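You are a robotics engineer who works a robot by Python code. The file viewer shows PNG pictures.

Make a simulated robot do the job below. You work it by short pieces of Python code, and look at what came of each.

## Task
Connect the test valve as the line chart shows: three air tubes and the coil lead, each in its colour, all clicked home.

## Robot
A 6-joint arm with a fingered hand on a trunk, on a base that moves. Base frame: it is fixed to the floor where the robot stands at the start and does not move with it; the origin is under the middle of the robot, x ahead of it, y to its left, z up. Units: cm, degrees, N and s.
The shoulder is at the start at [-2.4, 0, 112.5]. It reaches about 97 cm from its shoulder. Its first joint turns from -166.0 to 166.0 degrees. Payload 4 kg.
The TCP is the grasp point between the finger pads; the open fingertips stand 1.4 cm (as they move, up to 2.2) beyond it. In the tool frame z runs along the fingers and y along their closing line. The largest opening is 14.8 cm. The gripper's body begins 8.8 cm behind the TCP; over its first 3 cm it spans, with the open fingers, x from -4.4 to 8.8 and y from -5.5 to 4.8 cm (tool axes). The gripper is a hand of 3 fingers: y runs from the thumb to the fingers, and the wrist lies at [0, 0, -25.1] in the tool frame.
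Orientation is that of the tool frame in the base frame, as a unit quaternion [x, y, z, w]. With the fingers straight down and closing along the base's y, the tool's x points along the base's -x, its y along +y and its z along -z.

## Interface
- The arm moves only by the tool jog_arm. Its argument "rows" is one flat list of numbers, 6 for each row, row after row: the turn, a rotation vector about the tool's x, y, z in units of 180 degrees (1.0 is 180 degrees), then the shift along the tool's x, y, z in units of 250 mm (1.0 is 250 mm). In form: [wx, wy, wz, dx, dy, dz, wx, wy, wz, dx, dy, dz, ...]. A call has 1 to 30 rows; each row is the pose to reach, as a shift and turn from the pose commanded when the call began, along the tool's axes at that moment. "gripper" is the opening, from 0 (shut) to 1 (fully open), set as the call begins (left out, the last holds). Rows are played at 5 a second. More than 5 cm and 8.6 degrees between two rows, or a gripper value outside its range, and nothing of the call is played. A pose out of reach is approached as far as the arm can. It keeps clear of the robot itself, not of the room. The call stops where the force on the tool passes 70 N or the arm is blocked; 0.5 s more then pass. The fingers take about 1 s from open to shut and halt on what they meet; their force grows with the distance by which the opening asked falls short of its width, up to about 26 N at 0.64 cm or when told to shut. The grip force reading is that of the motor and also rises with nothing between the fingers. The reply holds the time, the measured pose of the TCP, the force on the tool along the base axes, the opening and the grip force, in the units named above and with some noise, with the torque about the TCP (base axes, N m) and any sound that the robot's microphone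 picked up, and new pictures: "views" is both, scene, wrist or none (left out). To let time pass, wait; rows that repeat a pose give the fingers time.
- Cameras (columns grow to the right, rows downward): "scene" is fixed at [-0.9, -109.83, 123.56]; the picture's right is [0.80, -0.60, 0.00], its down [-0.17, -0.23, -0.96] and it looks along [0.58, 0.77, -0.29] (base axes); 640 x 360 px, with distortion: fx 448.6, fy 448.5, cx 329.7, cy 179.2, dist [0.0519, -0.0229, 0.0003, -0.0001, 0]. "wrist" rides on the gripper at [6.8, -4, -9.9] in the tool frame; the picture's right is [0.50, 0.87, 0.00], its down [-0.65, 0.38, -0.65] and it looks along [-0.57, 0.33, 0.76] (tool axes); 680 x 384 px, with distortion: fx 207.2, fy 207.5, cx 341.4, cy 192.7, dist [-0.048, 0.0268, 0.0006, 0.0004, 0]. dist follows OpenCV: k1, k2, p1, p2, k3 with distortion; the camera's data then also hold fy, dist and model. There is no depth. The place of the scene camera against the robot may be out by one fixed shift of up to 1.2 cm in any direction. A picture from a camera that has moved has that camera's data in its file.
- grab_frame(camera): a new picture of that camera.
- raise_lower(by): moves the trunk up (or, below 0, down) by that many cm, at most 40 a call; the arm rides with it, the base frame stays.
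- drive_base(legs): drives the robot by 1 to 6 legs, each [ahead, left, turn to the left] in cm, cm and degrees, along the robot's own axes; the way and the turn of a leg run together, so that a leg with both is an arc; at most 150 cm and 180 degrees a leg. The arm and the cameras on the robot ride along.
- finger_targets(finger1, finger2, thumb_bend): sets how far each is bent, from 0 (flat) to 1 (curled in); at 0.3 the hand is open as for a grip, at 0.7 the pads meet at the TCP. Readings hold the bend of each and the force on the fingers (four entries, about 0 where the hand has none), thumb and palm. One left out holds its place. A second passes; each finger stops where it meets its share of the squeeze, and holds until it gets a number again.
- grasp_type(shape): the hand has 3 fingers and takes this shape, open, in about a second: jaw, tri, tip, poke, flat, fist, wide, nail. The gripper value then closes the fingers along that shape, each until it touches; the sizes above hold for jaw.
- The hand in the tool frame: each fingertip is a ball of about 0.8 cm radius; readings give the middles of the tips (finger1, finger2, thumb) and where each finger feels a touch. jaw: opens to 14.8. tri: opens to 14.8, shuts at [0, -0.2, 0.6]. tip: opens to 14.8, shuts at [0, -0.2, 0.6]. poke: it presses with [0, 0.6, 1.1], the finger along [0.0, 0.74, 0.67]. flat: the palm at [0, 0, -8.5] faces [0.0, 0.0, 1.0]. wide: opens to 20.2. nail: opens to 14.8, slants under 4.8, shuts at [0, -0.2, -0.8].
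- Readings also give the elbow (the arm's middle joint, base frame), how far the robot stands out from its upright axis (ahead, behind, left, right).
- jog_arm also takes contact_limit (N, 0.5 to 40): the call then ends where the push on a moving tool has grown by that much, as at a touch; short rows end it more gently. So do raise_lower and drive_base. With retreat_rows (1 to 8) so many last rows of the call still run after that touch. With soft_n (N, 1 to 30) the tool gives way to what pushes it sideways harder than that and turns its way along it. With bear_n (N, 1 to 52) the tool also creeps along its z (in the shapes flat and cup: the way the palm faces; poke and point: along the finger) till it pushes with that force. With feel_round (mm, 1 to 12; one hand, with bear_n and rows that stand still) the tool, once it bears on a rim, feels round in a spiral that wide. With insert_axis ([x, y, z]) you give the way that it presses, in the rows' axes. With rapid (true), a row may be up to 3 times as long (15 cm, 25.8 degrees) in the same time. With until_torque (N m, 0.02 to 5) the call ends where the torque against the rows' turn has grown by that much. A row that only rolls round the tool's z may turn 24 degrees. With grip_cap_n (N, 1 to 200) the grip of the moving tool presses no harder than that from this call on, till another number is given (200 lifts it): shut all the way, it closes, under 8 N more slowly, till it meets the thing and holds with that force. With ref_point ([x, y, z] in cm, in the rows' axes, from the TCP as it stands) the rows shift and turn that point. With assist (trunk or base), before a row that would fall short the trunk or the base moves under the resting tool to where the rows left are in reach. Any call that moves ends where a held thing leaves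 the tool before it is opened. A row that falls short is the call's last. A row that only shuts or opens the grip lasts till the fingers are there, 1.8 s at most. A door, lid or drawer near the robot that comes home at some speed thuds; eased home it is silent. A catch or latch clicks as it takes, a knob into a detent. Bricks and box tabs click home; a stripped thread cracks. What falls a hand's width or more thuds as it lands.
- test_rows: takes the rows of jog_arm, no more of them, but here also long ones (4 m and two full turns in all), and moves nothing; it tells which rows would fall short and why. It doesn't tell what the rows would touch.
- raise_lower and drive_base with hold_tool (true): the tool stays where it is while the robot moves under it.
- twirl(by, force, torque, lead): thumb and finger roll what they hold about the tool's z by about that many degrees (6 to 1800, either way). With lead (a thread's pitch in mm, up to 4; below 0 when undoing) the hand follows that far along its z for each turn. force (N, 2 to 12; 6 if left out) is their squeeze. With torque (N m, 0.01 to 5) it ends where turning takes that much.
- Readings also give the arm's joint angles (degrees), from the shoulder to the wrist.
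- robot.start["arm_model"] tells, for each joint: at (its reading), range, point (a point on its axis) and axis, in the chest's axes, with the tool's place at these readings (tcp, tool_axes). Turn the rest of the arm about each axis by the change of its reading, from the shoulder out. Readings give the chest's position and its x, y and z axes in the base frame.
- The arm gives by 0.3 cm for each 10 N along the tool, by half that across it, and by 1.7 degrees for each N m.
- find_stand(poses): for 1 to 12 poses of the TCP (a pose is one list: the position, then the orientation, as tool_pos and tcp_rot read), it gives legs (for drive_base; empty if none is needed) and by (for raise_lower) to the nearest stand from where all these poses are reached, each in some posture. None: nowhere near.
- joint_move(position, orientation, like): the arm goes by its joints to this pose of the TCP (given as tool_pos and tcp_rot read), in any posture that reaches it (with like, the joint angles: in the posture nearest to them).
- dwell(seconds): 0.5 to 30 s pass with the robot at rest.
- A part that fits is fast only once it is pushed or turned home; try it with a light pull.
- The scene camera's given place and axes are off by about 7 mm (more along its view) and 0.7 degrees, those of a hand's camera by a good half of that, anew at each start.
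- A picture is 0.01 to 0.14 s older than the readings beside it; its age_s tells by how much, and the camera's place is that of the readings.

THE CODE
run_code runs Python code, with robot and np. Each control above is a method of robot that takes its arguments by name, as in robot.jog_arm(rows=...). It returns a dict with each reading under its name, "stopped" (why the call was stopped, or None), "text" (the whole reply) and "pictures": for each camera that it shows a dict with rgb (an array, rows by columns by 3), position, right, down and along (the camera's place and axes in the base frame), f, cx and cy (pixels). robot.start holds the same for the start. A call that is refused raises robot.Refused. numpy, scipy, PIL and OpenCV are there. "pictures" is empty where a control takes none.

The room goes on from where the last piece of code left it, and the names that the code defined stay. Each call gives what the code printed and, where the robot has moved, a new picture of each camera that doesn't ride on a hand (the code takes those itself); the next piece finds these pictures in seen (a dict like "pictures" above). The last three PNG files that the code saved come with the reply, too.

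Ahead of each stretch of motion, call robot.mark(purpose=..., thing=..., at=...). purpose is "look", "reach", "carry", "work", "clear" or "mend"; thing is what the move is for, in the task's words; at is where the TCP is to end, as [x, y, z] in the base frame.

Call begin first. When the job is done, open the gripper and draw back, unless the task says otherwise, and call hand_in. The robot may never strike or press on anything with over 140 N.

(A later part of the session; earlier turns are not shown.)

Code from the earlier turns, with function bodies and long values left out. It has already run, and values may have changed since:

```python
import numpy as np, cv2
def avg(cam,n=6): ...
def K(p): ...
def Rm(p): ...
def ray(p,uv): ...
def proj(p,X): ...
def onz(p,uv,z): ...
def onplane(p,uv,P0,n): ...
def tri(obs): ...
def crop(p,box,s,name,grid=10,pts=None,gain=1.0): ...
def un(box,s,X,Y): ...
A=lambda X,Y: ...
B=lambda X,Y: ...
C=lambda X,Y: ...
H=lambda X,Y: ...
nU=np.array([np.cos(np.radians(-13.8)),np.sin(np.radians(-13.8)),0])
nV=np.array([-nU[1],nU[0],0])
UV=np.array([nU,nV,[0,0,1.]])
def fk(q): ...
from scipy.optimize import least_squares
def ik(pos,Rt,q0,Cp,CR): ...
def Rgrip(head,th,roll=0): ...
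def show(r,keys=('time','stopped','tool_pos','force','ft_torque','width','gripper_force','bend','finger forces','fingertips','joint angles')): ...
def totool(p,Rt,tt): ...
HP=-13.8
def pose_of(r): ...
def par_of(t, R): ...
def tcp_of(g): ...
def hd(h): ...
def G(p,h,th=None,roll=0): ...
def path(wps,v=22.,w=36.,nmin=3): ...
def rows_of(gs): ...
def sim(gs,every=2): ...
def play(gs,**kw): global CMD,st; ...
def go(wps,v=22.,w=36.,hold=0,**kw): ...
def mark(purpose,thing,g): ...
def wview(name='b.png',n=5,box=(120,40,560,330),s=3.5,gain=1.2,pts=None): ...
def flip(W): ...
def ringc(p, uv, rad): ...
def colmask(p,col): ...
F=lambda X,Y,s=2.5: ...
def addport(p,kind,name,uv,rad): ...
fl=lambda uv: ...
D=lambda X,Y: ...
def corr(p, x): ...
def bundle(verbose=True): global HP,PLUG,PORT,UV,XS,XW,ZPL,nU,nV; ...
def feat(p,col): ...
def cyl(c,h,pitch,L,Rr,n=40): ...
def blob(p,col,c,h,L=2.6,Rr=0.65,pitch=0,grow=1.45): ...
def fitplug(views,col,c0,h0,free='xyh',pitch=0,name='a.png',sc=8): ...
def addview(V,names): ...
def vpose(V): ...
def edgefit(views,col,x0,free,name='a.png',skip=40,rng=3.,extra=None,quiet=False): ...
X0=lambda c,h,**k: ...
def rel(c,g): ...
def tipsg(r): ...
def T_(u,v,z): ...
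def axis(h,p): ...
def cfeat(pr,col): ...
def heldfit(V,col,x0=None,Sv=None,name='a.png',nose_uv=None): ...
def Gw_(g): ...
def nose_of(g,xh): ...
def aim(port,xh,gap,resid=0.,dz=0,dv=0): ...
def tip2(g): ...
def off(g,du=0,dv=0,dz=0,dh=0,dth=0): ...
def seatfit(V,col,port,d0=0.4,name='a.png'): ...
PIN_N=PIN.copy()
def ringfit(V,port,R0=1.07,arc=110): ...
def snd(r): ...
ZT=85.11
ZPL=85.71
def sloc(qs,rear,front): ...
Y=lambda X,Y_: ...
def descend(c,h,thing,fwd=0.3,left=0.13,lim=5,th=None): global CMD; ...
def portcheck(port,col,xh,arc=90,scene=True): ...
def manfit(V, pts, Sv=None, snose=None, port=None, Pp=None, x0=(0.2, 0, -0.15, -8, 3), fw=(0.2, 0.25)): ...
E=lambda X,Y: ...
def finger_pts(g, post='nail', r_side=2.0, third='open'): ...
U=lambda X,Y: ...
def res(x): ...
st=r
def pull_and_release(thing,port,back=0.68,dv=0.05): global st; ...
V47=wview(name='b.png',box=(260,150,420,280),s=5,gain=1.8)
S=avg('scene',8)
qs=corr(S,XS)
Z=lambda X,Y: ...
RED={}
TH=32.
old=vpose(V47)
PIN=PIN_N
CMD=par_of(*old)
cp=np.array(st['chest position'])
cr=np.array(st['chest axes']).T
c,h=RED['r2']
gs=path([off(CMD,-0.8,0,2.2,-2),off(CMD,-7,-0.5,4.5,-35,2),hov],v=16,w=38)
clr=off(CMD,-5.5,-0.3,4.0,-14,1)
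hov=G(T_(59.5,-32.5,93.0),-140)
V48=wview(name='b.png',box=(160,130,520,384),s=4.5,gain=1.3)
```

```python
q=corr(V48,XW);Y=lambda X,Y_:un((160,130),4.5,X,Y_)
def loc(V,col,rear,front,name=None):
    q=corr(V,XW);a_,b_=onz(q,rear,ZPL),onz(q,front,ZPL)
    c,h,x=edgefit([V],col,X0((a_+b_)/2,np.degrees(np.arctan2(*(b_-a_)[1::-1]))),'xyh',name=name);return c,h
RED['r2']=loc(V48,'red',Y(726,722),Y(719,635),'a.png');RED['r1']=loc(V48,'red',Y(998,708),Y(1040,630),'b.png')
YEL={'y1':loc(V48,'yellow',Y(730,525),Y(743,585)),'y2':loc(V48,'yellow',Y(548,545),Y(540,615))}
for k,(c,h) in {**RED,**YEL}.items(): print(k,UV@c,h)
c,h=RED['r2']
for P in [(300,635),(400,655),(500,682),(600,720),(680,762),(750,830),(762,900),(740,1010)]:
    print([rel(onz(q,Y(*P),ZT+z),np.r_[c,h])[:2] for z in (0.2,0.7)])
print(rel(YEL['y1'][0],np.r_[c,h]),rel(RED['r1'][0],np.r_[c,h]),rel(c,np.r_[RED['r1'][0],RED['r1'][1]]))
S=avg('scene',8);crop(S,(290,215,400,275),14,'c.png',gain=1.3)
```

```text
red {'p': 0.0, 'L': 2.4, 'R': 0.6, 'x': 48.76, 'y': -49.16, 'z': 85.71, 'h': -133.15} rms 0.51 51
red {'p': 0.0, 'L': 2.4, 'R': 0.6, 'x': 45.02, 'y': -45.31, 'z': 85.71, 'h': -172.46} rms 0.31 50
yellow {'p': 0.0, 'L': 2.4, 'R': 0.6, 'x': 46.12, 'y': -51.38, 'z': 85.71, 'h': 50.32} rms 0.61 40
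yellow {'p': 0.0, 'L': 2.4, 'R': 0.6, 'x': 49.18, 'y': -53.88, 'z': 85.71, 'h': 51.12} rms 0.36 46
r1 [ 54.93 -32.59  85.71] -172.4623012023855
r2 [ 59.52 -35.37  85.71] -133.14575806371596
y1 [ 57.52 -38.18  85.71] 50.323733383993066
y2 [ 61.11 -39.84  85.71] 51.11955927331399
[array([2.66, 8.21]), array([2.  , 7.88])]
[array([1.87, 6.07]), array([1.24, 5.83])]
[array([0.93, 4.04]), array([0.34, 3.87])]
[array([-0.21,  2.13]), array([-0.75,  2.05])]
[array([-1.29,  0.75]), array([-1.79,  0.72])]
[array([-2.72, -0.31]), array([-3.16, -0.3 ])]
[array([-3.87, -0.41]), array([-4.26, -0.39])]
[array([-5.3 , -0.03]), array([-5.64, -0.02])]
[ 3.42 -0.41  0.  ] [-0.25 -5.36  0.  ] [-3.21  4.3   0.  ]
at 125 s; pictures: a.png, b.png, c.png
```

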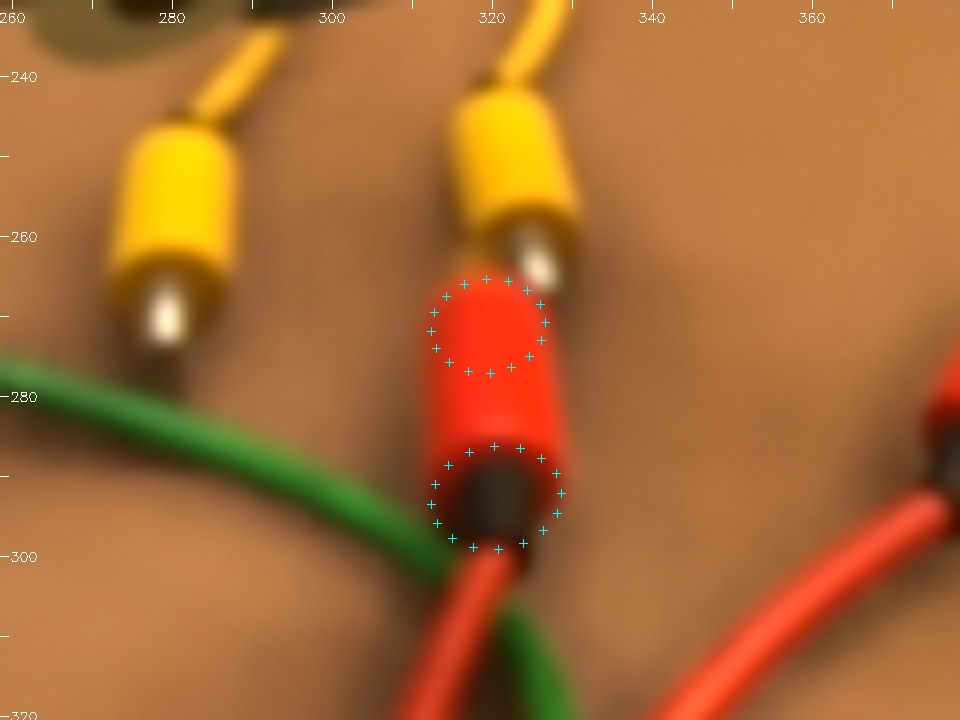

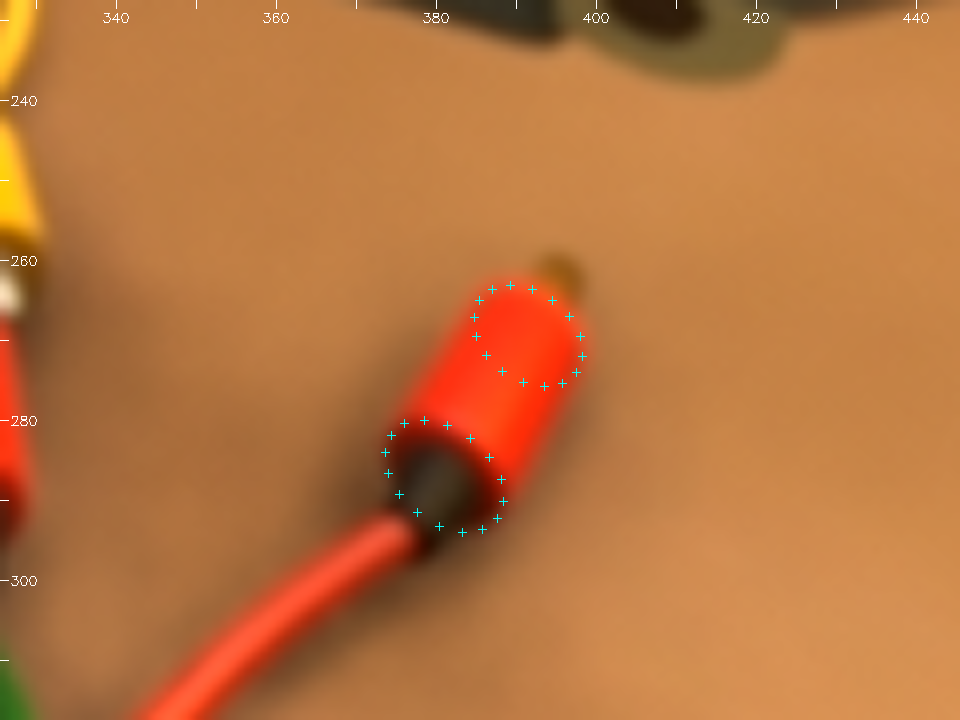

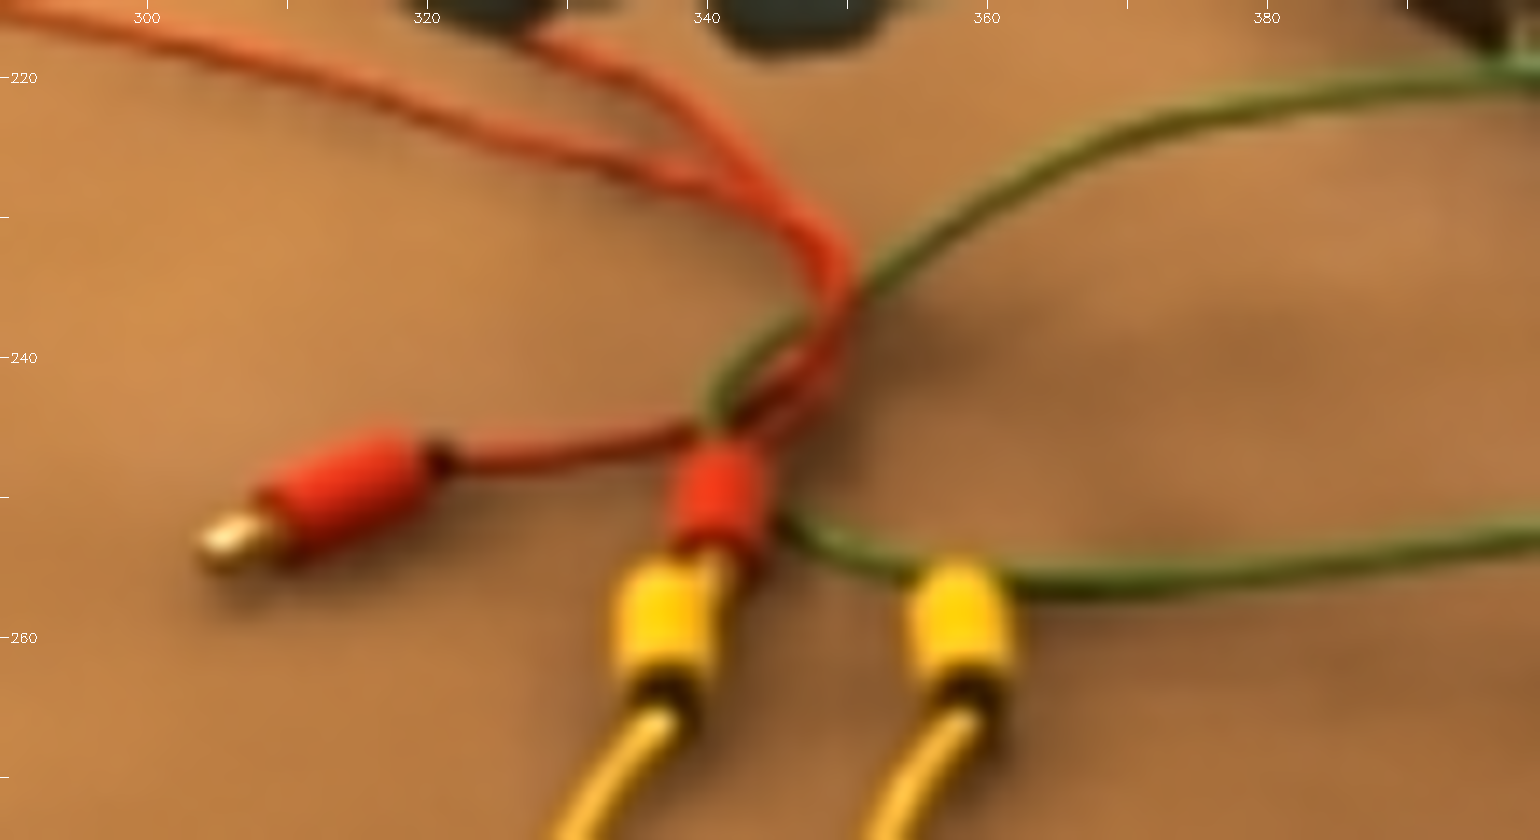

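```python
def nail_down(c,h,col,thing,fwd=0.25,via=(),dh=0,left=0.0,v=9,w=30):
    global CMD
    tgt=G(c-fwd*hd(h)-left*hd(h+90),h+dh);tgt[2]=85.7
    mark('reach',thing,tgt)
    up=tgt.copy();up[2]=87.9
    go(list(via)+[up],v=v,w=w)
    V=wview(name='a.png',box=(240,130,440,300),s=4,gain=1.4)
    c,h2,x=edgefit([V],col,X0(c,h),'xyh',name=None);g=par_of(*vpose(V));print('plug rel',rel(c,g),h2-g[3])
    return c,h2,g
def nail_touch(c,h,g,fwd=0.25,dh=0,left=0.0):
    global CMD
    CMD=g.copy();tgt=G(c-fwd*hd(h)-left*hd(h+90),h+dh);tgt[2]=85.7;mid=tgt.copy();mid[2]=87.1
    r=go([mid,tgt],v=2.2,contact_limit=3);print(r.get('touch'),tipsg(r))
    V=wview(name='b.png',box=(250,150,430,270),s=6,gain=1.7);g=par_of(*vpose(V));print(g,'plug rel',rel(c,g));return V,g
c,h=RED['r1'];mid=G(c-0.8*hd(h)+[0,0,5],-166)
c,h,g=nail_down(c,h,'red','red air tube',via=[mid])
V49,g=nail_touch(c,h,g)
```

```text
cmd [  45.26  -45.28   87.9  -172.46   32.      0.  ] meas [  45.39  -45.46   87.99 -172.59   31.82    0.26]
time: 127.2 | stopped: None | force: [-0.4, 0.2, -0.4] | ft_torque: [0.0, 0.01, -0.02] | finger forces: [0.0, 0.1, 0.0, 0.1, 0.1, 0.1] | fingertips: [[1.69, 0.97, -0.83], [-1.63, 1.05, -0.69], [-0.11, -2.01, -0.73]] | joint angles: [-4.1, 36.8, 0.0, 72.3, -9.7, 90.6, 105.8]
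{"joints allow a turn about the tool's z of": [60.0, -270.0]}
red {'p': 0.0, 'L': 2.4, 'R': 0.6, 'x': 45.11, 'y': -45.2, 'z': 85.71, 'h': -172.49} rms 0.48 50
plug rel [ 0.06 -0.13 -2.31] 0.18471028070933926
cmd [  45.35  -45.16   85.7  -172.49   32.      0.  ] meas [  45.29  -45.19   86.26 -172.21   32.02   -0.04]
time: 129.2 | stopped: stopped in row 8: the force on the tool changed by as much as was asked; the commanded pose now lies on the row's line, as far along as the tool got | force: [-0.1, -0.7, -0.7] | ft_torque: [-0.03, -0.01, 0.02] | finger forces: [0.0, 0.1, 0.0, 0.0, 0.1, 0.0] | fingertips: [[1.69, 0.97, -0.83], [-1.63, 1.05, -0.69], [-0.11, -2.01, -0.73]] | joint angles: [-4.3, 38.3, 0.0, 72.4, -9.7, 89.2, 105.9]
{"joints allow a turn about the tool's z of": [60.0, -270.0], 'stopped in row 8': "the force on the tool changed by as much as was asked; the commanded pose now lies on the row's line, as far along as the tool got"}
None [[-0.25  1.69 -0.12]
 [-0.14 -1.8  -0.17]]
[  45.26  -45.07   86.46 -172.2    32.06   -0.07] plug rel [ 0.17  0.1  -0.75]
at 129 s; pictures: scene, a.png, b.png
```

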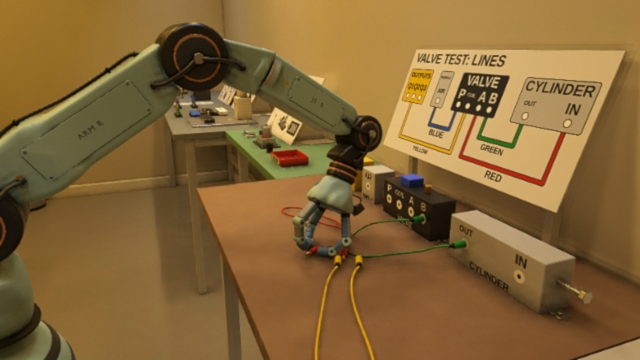

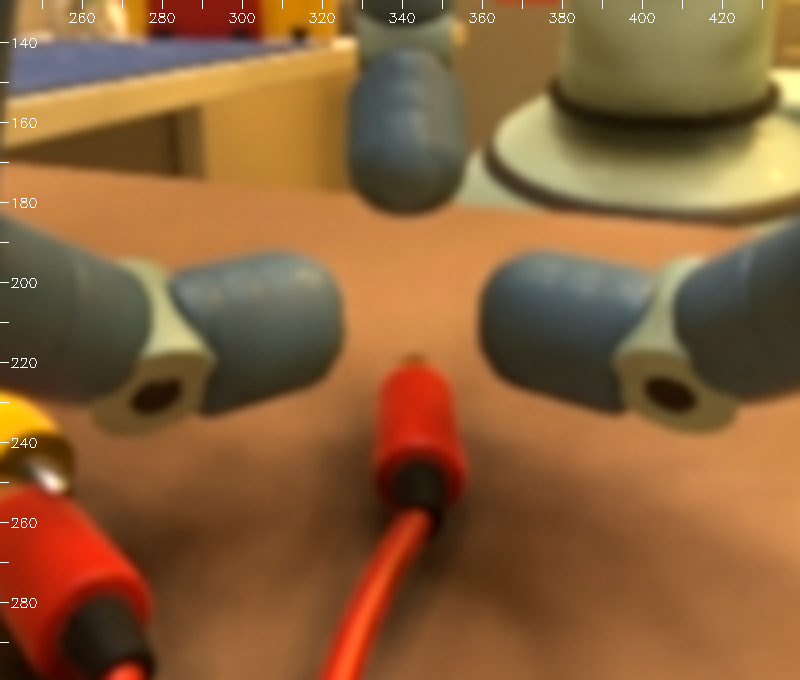

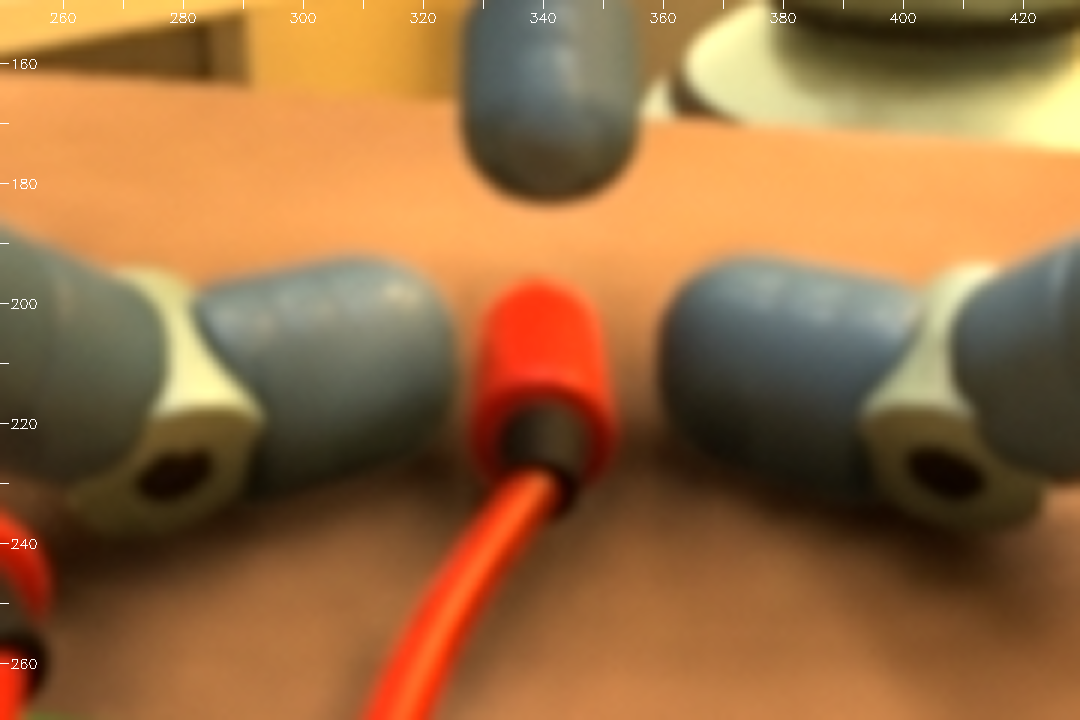

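```python
CMD=np.r_[g[:3],h,32,0];g0=CMD.copy()
sh=-0.05*hd(h)+0.08*hd(h+90)
r=play([g0+np.r_[sh*f+[0,0,-0.36*f],0,0,0] for f in (0.5,0.85,1)]);print(r.get('touch'),tipsg(r))
V50=wview(name='b.png',box=(250,150,430,270),s=6,gain=1.7);g=par_of(*vpose(V50));print(g,'plug rel',rel(c,g))
```

```text
cmd [  45.32  -45.15   86.1  -172.49   32.      0.  ] meas [  45.48  -45.2    86.06 -172.11   32.13   -0.1 ]
time: 129.9 | stopped: None | force: [-0.4, 0.6, 3.0] | ft_torque: [0.06, -0.04, -0.05] | finger forces: [0.2, 0.0, 0.1, 0.0, 2.6, 0.0] | fingertips: [[1.69, 0.97, -0.83], [-1.63, 1.05, -0.69], [-0.11, -2.01, -0.73]] | joint angles: [-4.3, 38.7, 0.0, 72.0, -9.7, 89.2, 105.8]
{'touch': [None, None, [0.47, -4.3, -0.67]], "joints allow a turn about the tool's z of": [60.0, -270.0]}
[None, None, [0.47, -4.3, -0.67]] [[-0.25  1.69 -0.12]
 [-0.14 -1.8  -0.17]]
[  45.34  -45.04   86.19 -172.17   31.98   -0.22] plug rel [ 0.26  0.12 -0.48]
at 130 s; pictures: scene, b.png
```

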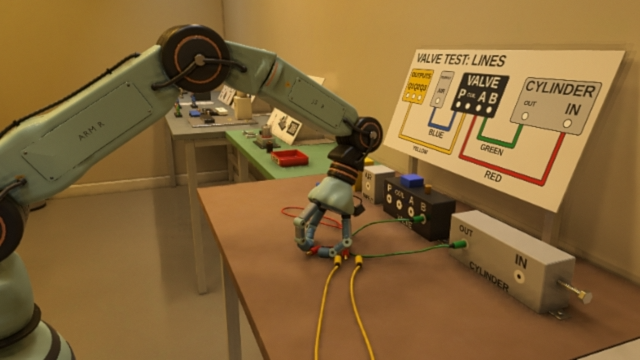

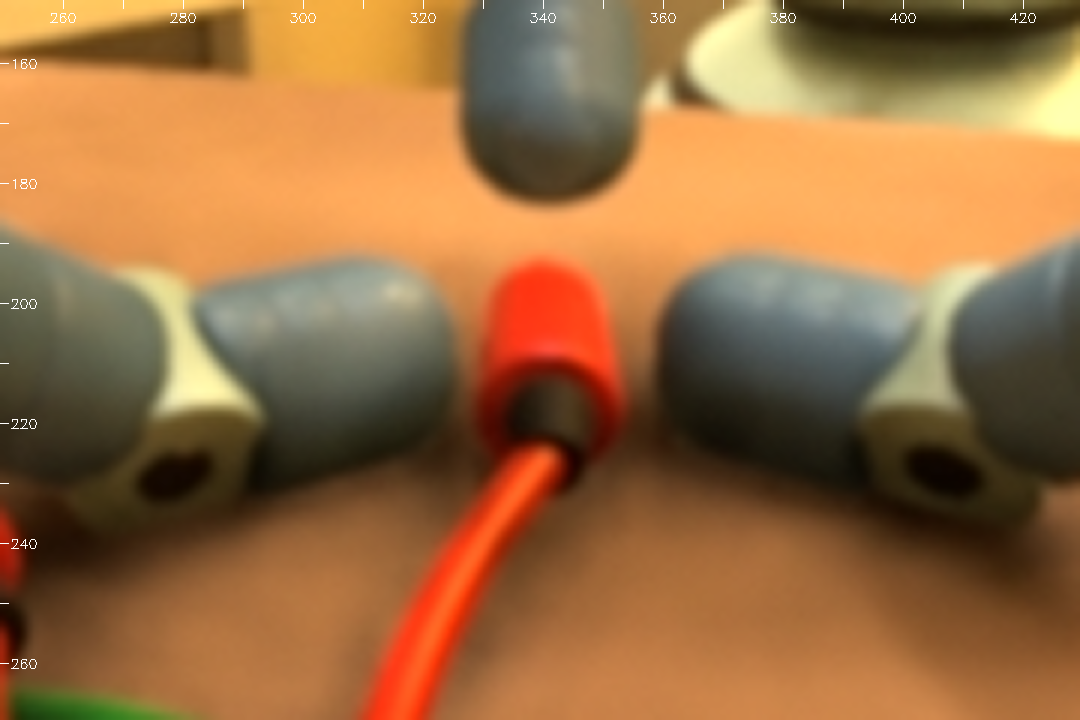

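```python
import inspect
print(CMD,PIN,TH,c,h,g)
print(PORT)
print(RED,YEL)
V=wview('w.png')
S=avg('scene',4)
from PIL import Image
Image.fromarray(np.clip(S['rgb'],0,255).astype(np.uint8)).resize((1280,720),Image.LANCZOS).save('s.png')
```

```text
[  45.32  -45.15   86.1  -172.49   32.      0.  ] [ 0.61 -0.35 -0.8 ] 32.0 [ 45.11 -45.2   85.71] -172.49249959128898 [  45.34  -45.04   86.19 -172.17   31.98   -0.22]
{'Q1': array([79.12, -9.91, 89.27]), 'Q2': array([ 78.12, -13.84,  89.27]), 'Q3': array([ 77.11, -17.64,  89.26]), 'AIR': array([ 74.38, -28.26,  89.27]), 'P': array([ 71.62, -38.9 ,  89.27]), 'COIL': array([ 70.49, -43.26,  89.26]), 'A': array([ 69.24, -48.11,  89.27]), 'B': array([ 68.15, -52.36,  89.31]), 'OUT': array([ 64.74, -65.43,  89.27]), 'IN': array([ 61.5 , -78.04,  89.27])}
{'r1': (array([ 45.02, -45.31,  85.71]), np.float64(-172.4623012023855)), 'r2': (array([ 48.76, -49.16,  85.71]), np.float64(-133.14575806371596))} {'y1': (array([ 46.12, -51.38,  85.71]), np.float64(50.323733383993066)), 'y2': (array([ 49.18, -53.88,  85.71]), np.float64(51.11955927331399))}
at 130 s; pictures: w.png, s.png
```

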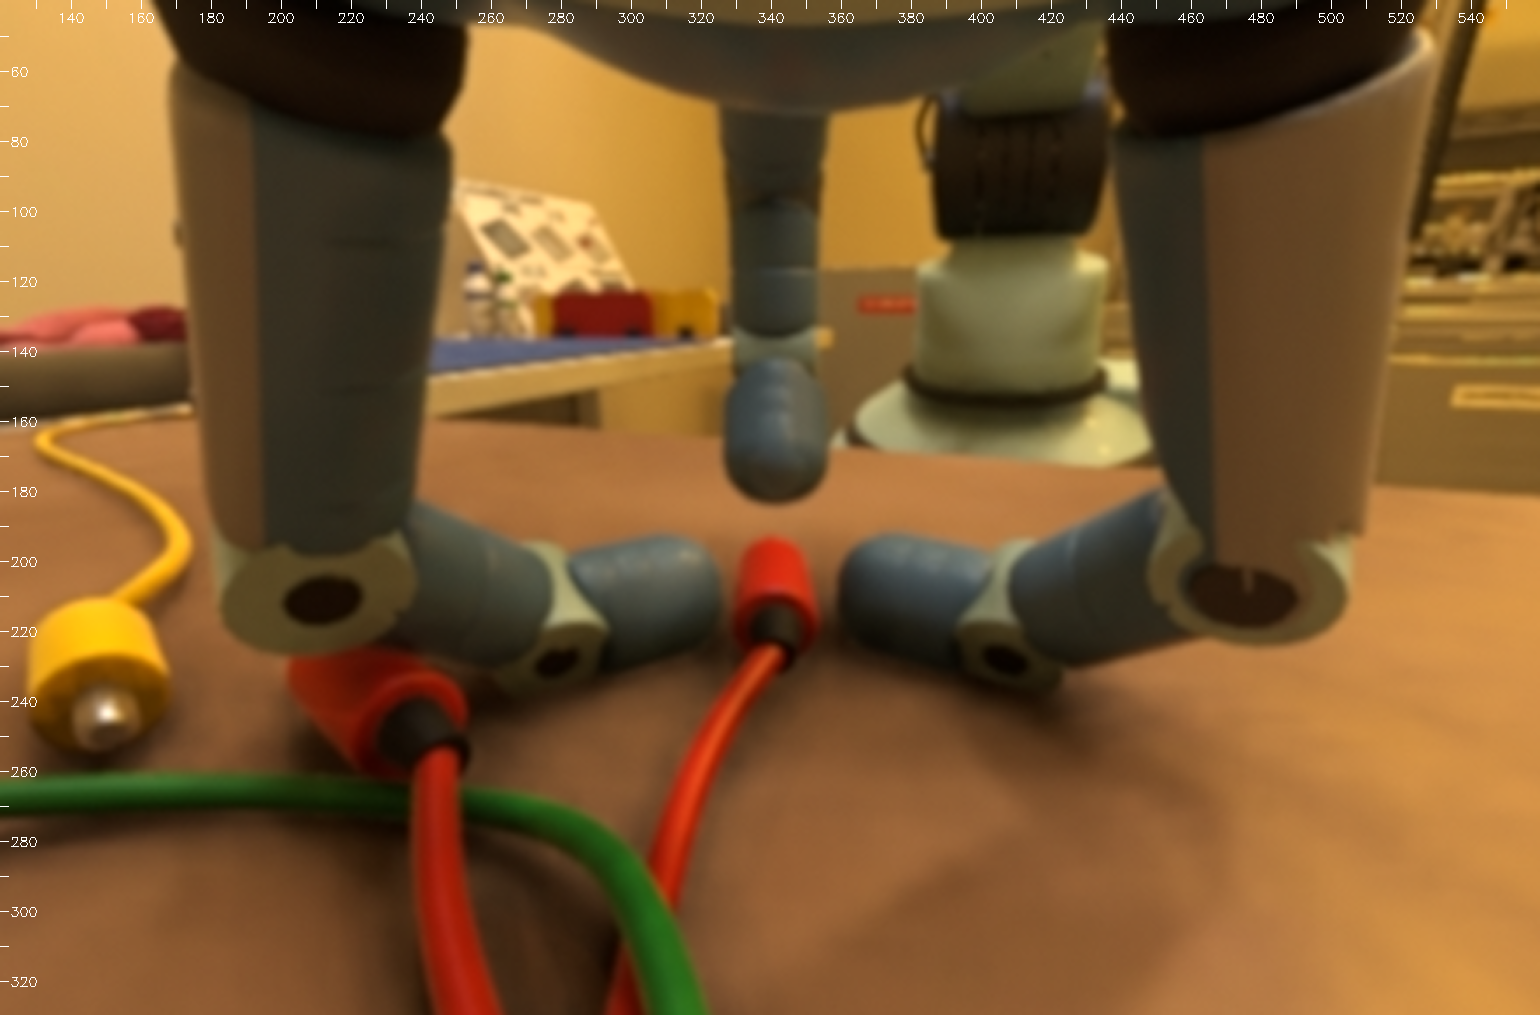

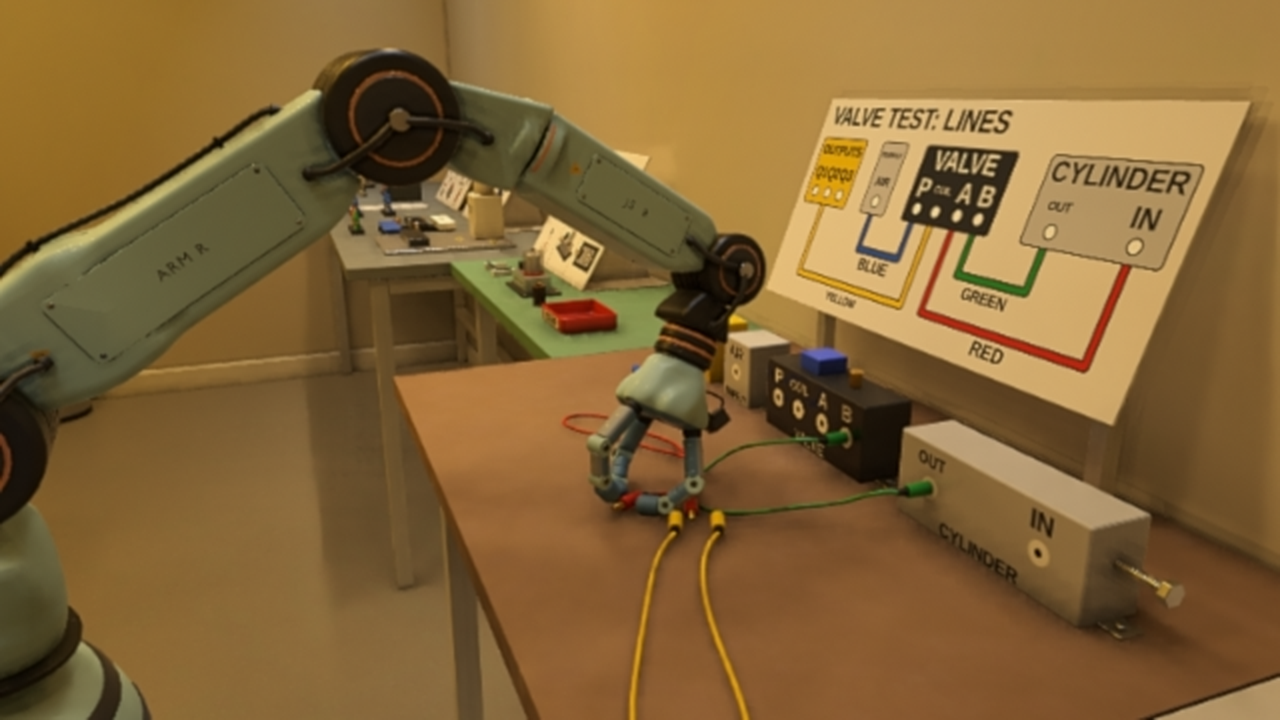

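```python
g0=CMD.copy()
gs=[off(g0,dz=-d) for d in (0.1,0.17,0.22,0.25,0.25)]
mark('reach','red tube plug',gs[-1])
r=play(gs,gripper=0.8/14.8,grip_cap_n=15);show(r,('width','gripper_force','bend','touch'));print(tipsg(r))
V=wview('a.png',box=(250,150,430,270),s=6,gain=1.5)
```

```text
cmd [  45.32  -45.15   85.85 -172.49   32.      0.  ] meas [  45.4   -45.35   85.9  -172.31   31.74   -0.05]
time: 131.4 | stopped: None | force: [1.1, 0.1, 6.0] | ft_torque: [0.0, -0.07, 0.0] | finger forces: [13.8, 10.0, 0.0, 0.1, 13.9, 0.0] | fingertips: [[1.06, 0.81, -0.86], [-0.99, 0.55, -1.06], [0.0, -1.31, -0.97]] | joint angles: [-4.3, 38.7, 0.0, 72.3, -9.7, 88.7, 105.9]
{'touch': [[0.85, 0.21, -0.35], [-0.26, 0.38, -0.54], [0.37, -0.74, -0.44]], "joints allow a turn about the tool's z of": [60.0, -270.0]}
width: 1.22 | gripper_force: 15.2 | bend: [0.72, 0.75, 0.6] | touch: [[0.85, 0.21, -0.35], [-0.26, 0.38, -0.54], [0.37, -0.74, -0.44]]
{'touch': [[0.85, 0.21, -0.35], [-0.26, 0.38, -0.54], [0.37, -0.74, -0.44]], "joints allow a turn about the tool's z of": [60.0, -270.0]}
[[ 0.13  1.23  0.15]
 [-0.05 -1.13  0.17]]
at 131 s; pictures: scene, a.png
```

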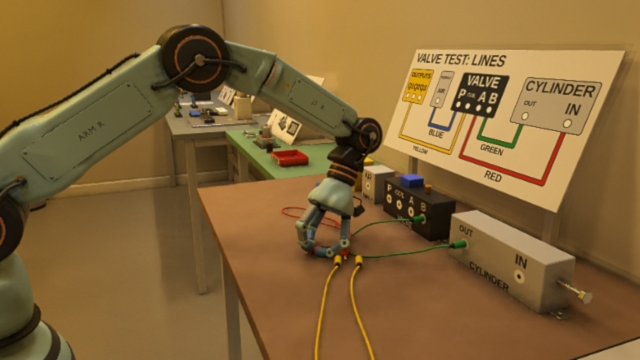

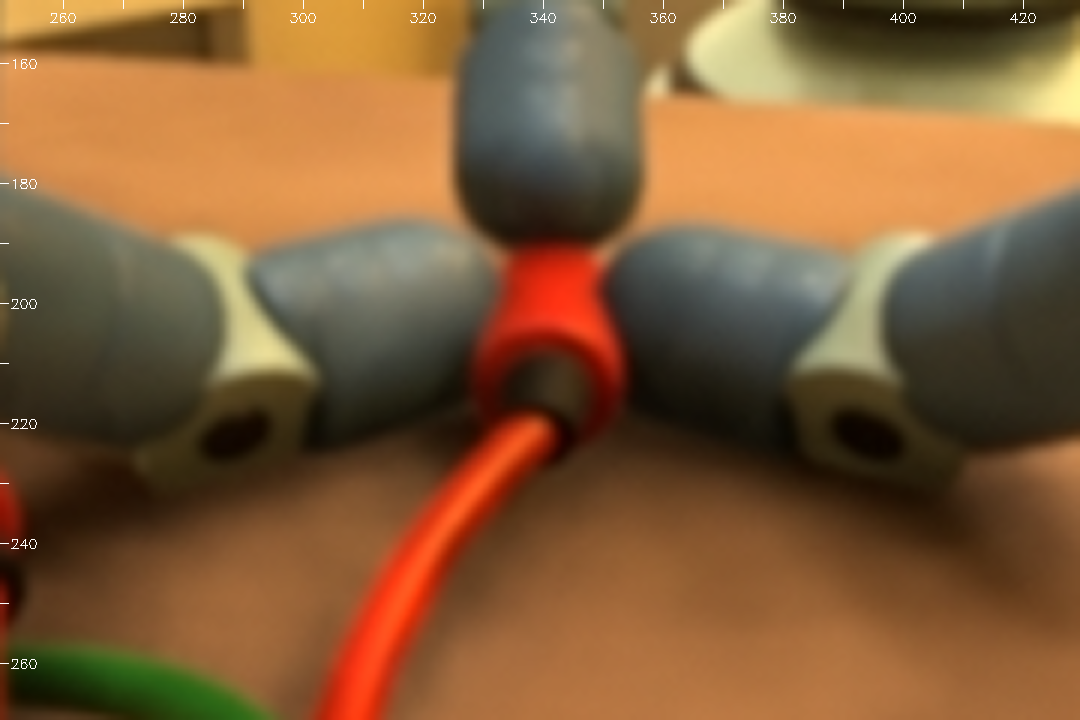

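```python
r=robot.finger_targets(finger2=0.0);st=r;show(r,('time','bend','finger forces','fingertips','force'))
g0=CMD.copy()
tg=off(g0,dz=2.5)
mark('carry','red tube plug',tg)
r=play([off(g0,dz=d) for d in (0.2,0.6,1.2,1.9,2.5)],grip_cap_n=200);show(r,('bend','gripper_force','touch'));print(tipsg(r))
V=wview('b.png')
xh,c,a=heldfit(V,'red')
```

```text
time: 132.7 | bend: [0.73, 0.56, 0.61] | finger forces: [12.1, 0.0, 0.1, 0.1, 18.2, 0.0] | fingertips: [[0.89, 0.9, -0.83], [-3.19, 1.88, -0.14], [-0.04, -1.13, -0.99]] | force: [0.8, 0.7, 5.4]
{'mean force': [0.47, 0.95, 5.06], 'touch': [[0.78, 0.26, -0.58], None, [0.17, -0.7, -0.83]]}
cmd [  45.32  -45.15   88.35 -172.49   32.      0.  ] meas [  45.37  -45.32   88.21 -172.32   32.02   -0.01]
time: 134.1 | stopped: None | force: [0.1, 0.7, 0.1] | ft_torque: [-0.01, 0.02, 0.01] | finger forces: [12.8, 0.0, 0.0, 0.0, 12.6, 0.0] | fingertips: [[0.89, 0.9, -0.83], [-6.81, 4.01, -0.18], [-0.01, -1.22, -0.92]] | joint angles: [-4.2, 37.1, 0.0, 71.5, -9.7, 91.3, 105.4]
{'touch': [[0.72, 0.26, -0.52], None, [0.28, -0.77, -0.78]], "joints allow a turn about the tool's z of": [60.0, -270.0]}
bend: [0.73, 0.32, 0.61] | gripper_force: 12.4 | touch: [[0.72, 0.26, -0.52], None, [0.28, -0.77, -0.78]]
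{'touch': [[0.72, 0.26, -0.52], None, [0.28, -0.77, -0.78]], "joints allow a turn about the tool's z of": [60.0, -270.0]}
[[ 0.31  1.22  0.23]
 [ 0.02 -1.06  0.15]]
in hand (fwd,left,up,yaw,pitch) [ 0.16  0.09 -0.04 -8.98  6.01] rms 0.41 43
at 134 s; pictures: scene, b.png, a.png
```

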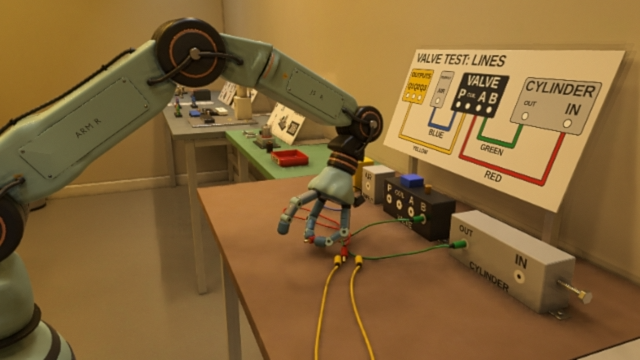

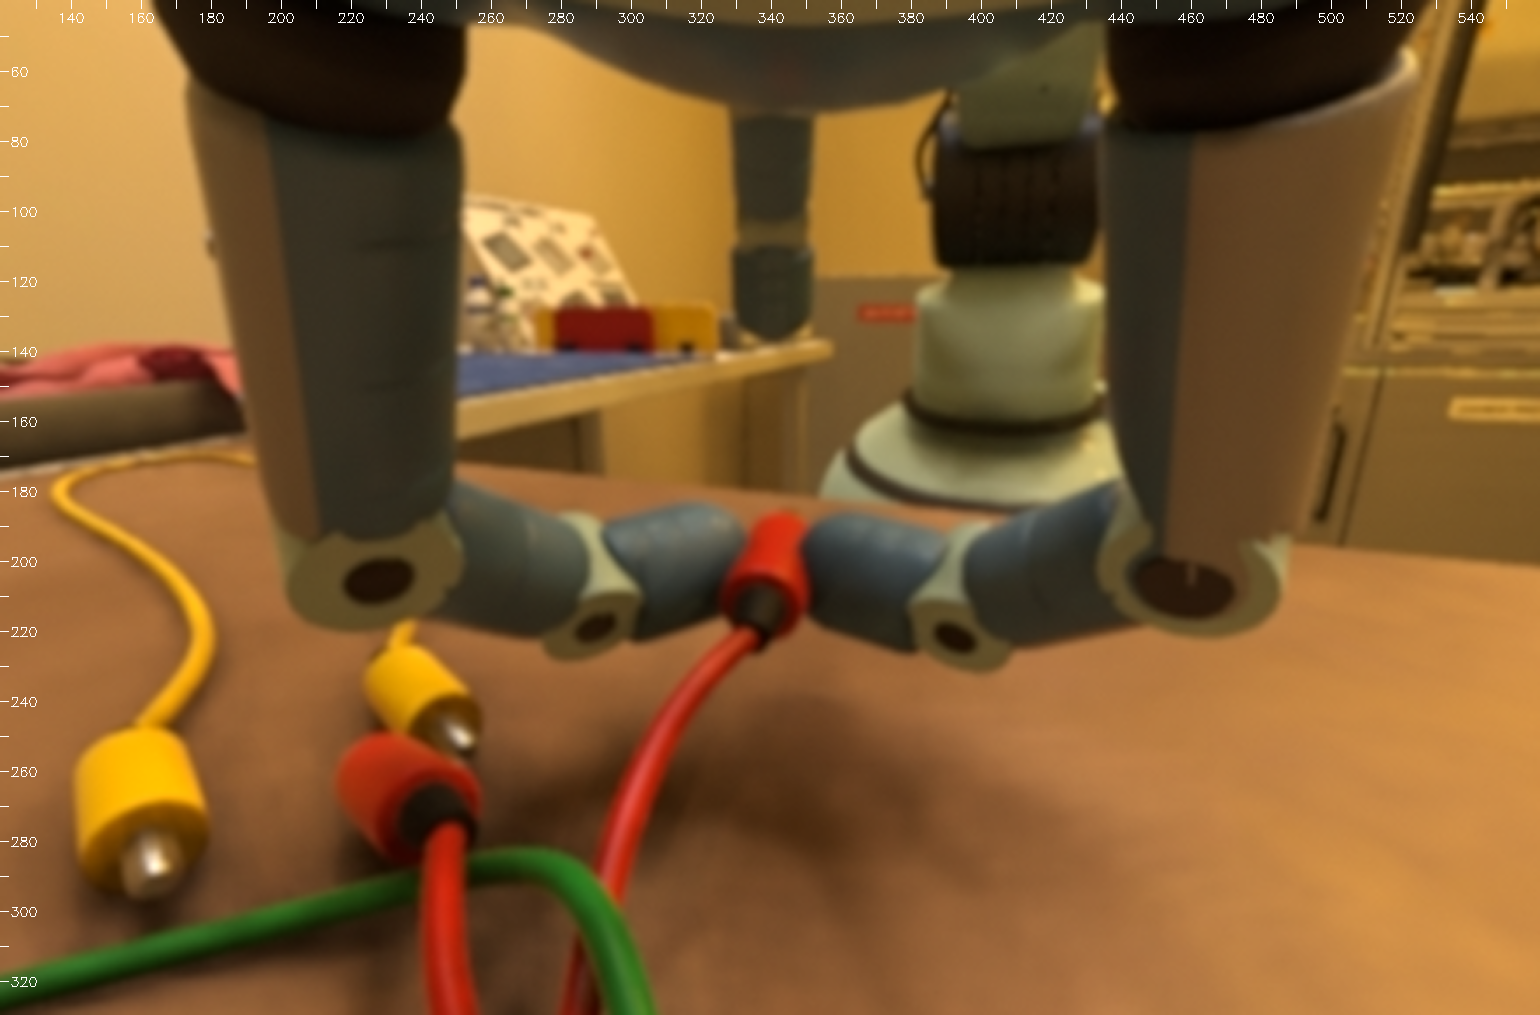

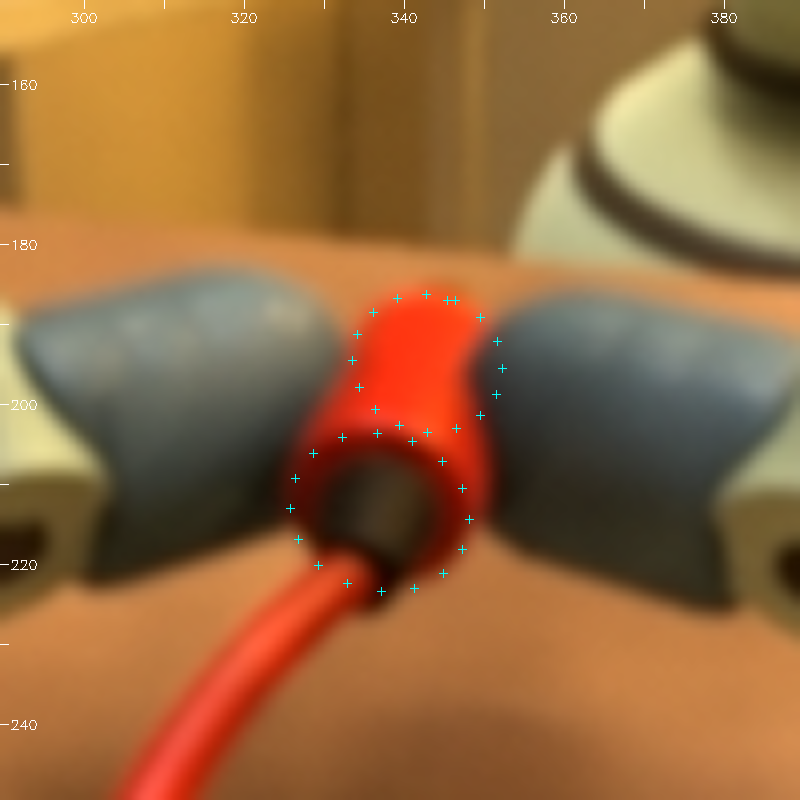

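```python
S=avg('scene',8);crop(S,(260,170,480,300),6,'s.png',gain=1.2)
ga=aim('A',xh,1.2,dz=0.1);print(ga,UV@ga[:3],UV@CMD[:3])
wps=[np.r_[T_(56.5,-31,92.5),-150,32,0],np.r_[T_(63,-29,94),-95,30,0],np.r_[T_(69.5,-28.8,92.5),-35,27,0],off(ga,du=-2.0,dz=0.8),ga]
gs=path(wps,v=14,w=38);print(len(gs));sim(gs,3)
print(finger_pts(ga))
```

```text
[ 65.44 -47.25  89.42  -5.53  25.99   0.  ] [ 75.19 -29.35  89.42] [ 55.18 -32.35  88.35]
27
0 [  45.3  -45.1   88.5 -172.    32.     0. ] [ -4.  37.   0.  72. -10.  91. 105.] 0.0
3 [  46.4  -44.3   91.9 -155.8   32.     0. ] [ -9.  34.   0.  71. -17.  93.  94.] 0.0
6 [  48.7  -44.    93.2 -133.6   31.7    0. ] [-13.  32.   0.  73. -25.  88.  79.] 0.0
9 [  51.7  -43.9   93.9 -111.3   30.8    0. ] [-15.  30.   0.  76. -32.  79.  63.] 0.0
12 [ 54.4 -43.9  94.  -89.1  29.7   0. ] [-15.  27.   0.  80. -36.  67.  46.] 0.0
15 [ 56.7 -44.3  93.6 -66.9  28.6   0. ] [-14.  24.   0.  85. -37.  54.  27.] 0.0
18 [ 59.  -45.   92.9 -44.7  27.4   0. ] [-10.  23.   0.  87. -30.  41.   1.] 0.0
21 [ 61.1 -45.7  91.9 -22.5  26.5   0. ] [ -5.  24.   0.  86. -13.  33. -37.] 0.0
24 [ 64.3 -47.   89.9  -5.5  26.    0. ] [ -1.  31.   0.  78.   5.  34. -70.] 0.0
26 [ 65.4 -47.2  89.4  -5.5  26.    0. ] [ -1.  33.   0.  75.   5.  35. -70.] 0.0
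{'f1': array([[ 70.39, -26.95,  95.86],
       [ 70.85, -24.82,  91.57],
       [ 73.08, -26.09,  89.6 ],
       [ 74.65, -27.68,  89.29]]), 'th': array([[ 71.37, -33.11,  95.86],
       [ 72.46, -34.99,  91.57],
       [ 74.18, -33.09,  89.6 ],
       [ 75.19, -31.1 ,  89.29]]), 'f2': array([[ 75.68, -29.27,  98.23],
       [ 80.61, -28.49,  96.88],
       [ 83.74, -28.  ,  95.86],
       [ 85.51, -27.72,  95.15]])}
at 134 s; pictures: s.png
```

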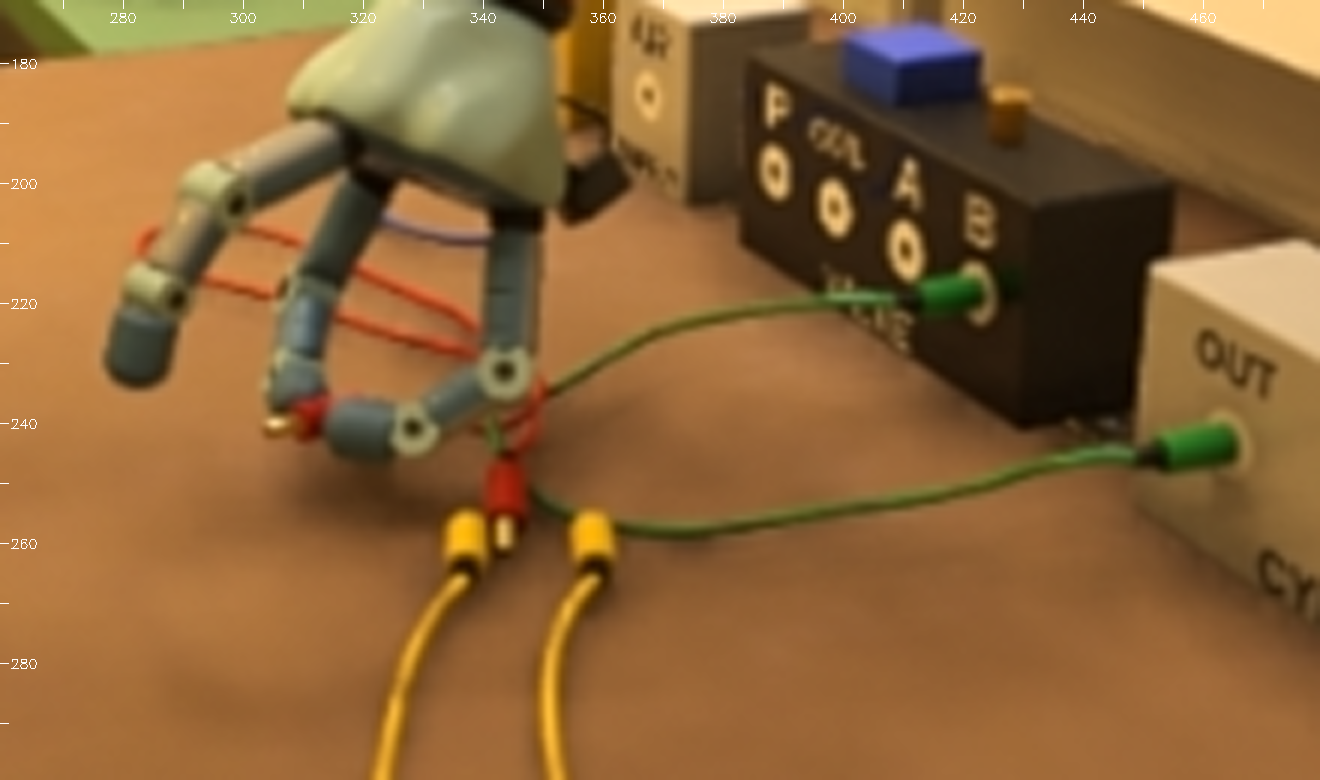

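```python
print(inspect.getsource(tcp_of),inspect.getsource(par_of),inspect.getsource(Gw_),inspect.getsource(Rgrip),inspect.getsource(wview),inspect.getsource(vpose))
def dbox(P,lo,hi): return np.linalg.norm(np.maximum(np.maximum(np.array(lo)-P,P-np.array(hi)),0),axis=-1)
def dcylU(P,v,z,u0,u1,r):
    a=np.maximum(np.hypot(P[:,1]-v,P[:,2]-z)-r,0);b=np.maximum(np.maximum(u0-P[:,0],P[:,0]-u1),0);return np.hypot(a,b)
def clear(g,plugged=('B',),post='nail',r_side=1.25,third='open'):
    F=finger_pts(g,post,r_side,third);out={}
    for k,Q in F.items():
        P=np.vstack([np.linspace(Q[i],Q[i+1],12) for i in range(3)]);rad=np.repeat([1.0,0.9,0.8],12)
        ob={'valve':dbox(P,(79.08,-36.5,85),(85.1,-16.9,93.35)),'coil':dbox(P,(80.3,-26.0,93),(84,-22.4,95.35)),
            'button':np.hypot(np.maximum(np.hypot(P[:,0]-82,P[:,1]+30.66)-0.55,0),np.maximum(P[:,2]-95.3,0)),'table':P[:,2]-ZT}
        for p in plugged:
            _,v,z=UV@PORT[p];ob[p]=np.minimum(dcylU(P,v,z,76.68,79.08,0.6),dcylU(P,v,z,75.8,76.68,0.36));ob[p+'t']=dcylU(P,v,z-0.1,72,75.8,0.2)
        for o,d in ob.items():
            m=(d-rad).min()
            if m<0.9: out[k+'-'+o]=round(float(m),2)
    return out
def aimr(port,xh,gap,roll=0,resid=0.,dz=0,dv=0,yaw=0.):
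    def res(x):
        g=np.r_[0,0,0,x[0],x[1],roll];n,a=nose_of(g,xh);b=UV@a
        return [np.degrees(np.arctan2(b[1],b[0]))-yaw,np.degrees(np.arcsin(b[2]))-resid]
    x=least_squares(res,[HP,TH]).x;g=np.r_[0,0,0,x[0],x[1],roll];n,a=nose_of(g,xh)
    g[:3]=PORT[port]-gap*nU+dv*nV+[0,0,dz]-n;return g
for roll in (-30,-25,-20,-15,-10,-5,0,5,10,15,20,25):
    for gap in (-0.4,-1.35):
        g_=aimr('A',xh,gap,roll);print(roll,gap,g_[3:].round(1),clear(g_))
```

```text
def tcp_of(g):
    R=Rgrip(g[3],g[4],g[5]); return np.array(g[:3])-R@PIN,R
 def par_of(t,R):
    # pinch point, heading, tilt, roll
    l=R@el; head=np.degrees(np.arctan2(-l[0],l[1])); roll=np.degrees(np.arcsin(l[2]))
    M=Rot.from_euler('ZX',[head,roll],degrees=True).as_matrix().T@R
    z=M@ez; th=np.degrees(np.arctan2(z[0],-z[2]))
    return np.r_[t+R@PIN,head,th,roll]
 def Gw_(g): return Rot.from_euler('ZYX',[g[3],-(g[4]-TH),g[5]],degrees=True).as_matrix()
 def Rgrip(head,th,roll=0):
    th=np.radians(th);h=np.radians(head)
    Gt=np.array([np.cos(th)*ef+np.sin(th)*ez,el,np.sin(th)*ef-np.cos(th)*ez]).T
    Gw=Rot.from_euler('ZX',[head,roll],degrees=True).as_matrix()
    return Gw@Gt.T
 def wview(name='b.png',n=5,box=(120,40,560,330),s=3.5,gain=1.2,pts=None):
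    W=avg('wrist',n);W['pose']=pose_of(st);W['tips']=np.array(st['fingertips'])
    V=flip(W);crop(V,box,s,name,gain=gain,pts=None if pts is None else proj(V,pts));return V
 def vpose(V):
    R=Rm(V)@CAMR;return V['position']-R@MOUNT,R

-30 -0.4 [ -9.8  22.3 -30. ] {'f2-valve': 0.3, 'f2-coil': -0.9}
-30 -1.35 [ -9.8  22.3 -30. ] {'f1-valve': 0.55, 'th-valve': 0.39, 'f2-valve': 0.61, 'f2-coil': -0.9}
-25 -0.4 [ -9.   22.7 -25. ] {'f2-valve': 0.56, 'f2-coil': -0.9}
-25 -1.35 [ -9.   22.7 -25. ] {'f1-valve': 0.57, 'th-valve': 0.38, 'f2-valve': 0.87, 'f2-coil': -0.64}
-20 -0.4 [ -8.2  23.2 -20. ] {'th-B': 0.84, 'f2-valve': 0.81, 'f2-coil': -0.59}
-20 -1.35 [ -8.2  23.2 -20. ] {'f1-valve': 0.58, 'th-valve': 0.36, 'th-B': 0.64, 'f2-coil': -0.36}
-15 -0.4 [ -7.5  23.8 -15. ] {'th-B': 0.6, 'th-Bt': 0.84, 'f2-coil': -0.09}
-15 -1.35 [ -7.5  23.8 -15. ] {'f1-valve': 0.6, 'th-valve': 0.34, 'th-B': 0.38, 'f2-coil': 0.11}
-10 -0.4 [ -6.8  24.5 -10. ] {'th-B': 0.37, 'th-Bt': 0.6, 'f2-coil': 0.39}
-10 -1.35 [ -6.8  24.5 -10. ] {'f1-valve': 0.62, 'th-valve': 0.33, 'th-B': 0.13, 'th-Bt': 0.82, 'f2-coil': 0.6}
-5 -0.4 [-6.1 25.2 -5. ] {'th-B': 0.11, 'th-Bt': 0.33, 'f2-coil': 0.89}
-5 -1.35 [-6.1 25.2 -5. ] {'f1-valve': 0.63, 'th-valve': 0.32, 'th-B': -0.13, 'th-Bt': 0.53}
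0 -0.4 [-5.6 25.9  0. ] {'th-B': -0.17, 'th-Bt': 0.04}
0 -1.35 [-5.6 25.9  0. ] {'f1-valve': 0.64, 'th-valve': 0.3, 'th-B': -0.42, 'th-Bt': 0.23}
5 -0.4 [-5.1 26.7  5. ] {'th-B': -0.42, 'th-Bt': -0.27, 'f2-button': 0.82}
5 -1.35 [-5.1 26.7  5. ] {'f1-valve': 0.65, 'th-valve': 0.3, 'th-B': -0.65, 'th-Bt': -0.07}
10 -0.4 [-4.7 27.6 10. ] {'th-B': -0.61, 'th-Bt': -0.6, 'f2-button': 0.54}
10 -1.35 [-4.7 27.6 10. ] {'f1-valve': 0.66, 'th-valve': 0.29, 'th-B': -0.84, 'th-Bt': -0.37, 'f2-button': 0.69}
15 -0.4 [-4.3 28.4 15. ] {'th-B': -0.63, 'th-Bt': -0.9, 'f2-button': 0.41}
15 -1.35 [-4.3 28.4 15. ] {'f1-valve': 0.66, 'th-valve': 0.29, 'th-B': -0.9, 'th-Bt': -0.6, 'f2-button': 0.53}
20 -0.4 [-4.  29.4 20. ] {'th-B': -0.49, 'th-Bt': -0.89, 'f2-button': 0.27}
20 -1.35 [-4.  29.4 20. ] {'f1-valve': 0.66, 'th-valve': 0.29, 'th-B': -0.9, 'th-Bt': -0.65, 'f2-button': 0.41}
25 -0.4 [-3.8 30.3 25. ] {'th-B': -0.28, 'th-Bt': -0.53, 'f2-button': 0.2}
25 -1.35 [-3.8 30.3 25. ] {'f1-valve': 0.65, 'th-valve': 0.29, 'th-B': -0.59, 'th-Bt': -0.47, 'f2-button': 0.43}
at 134 s; pictures: none, as the robot has not moved
```

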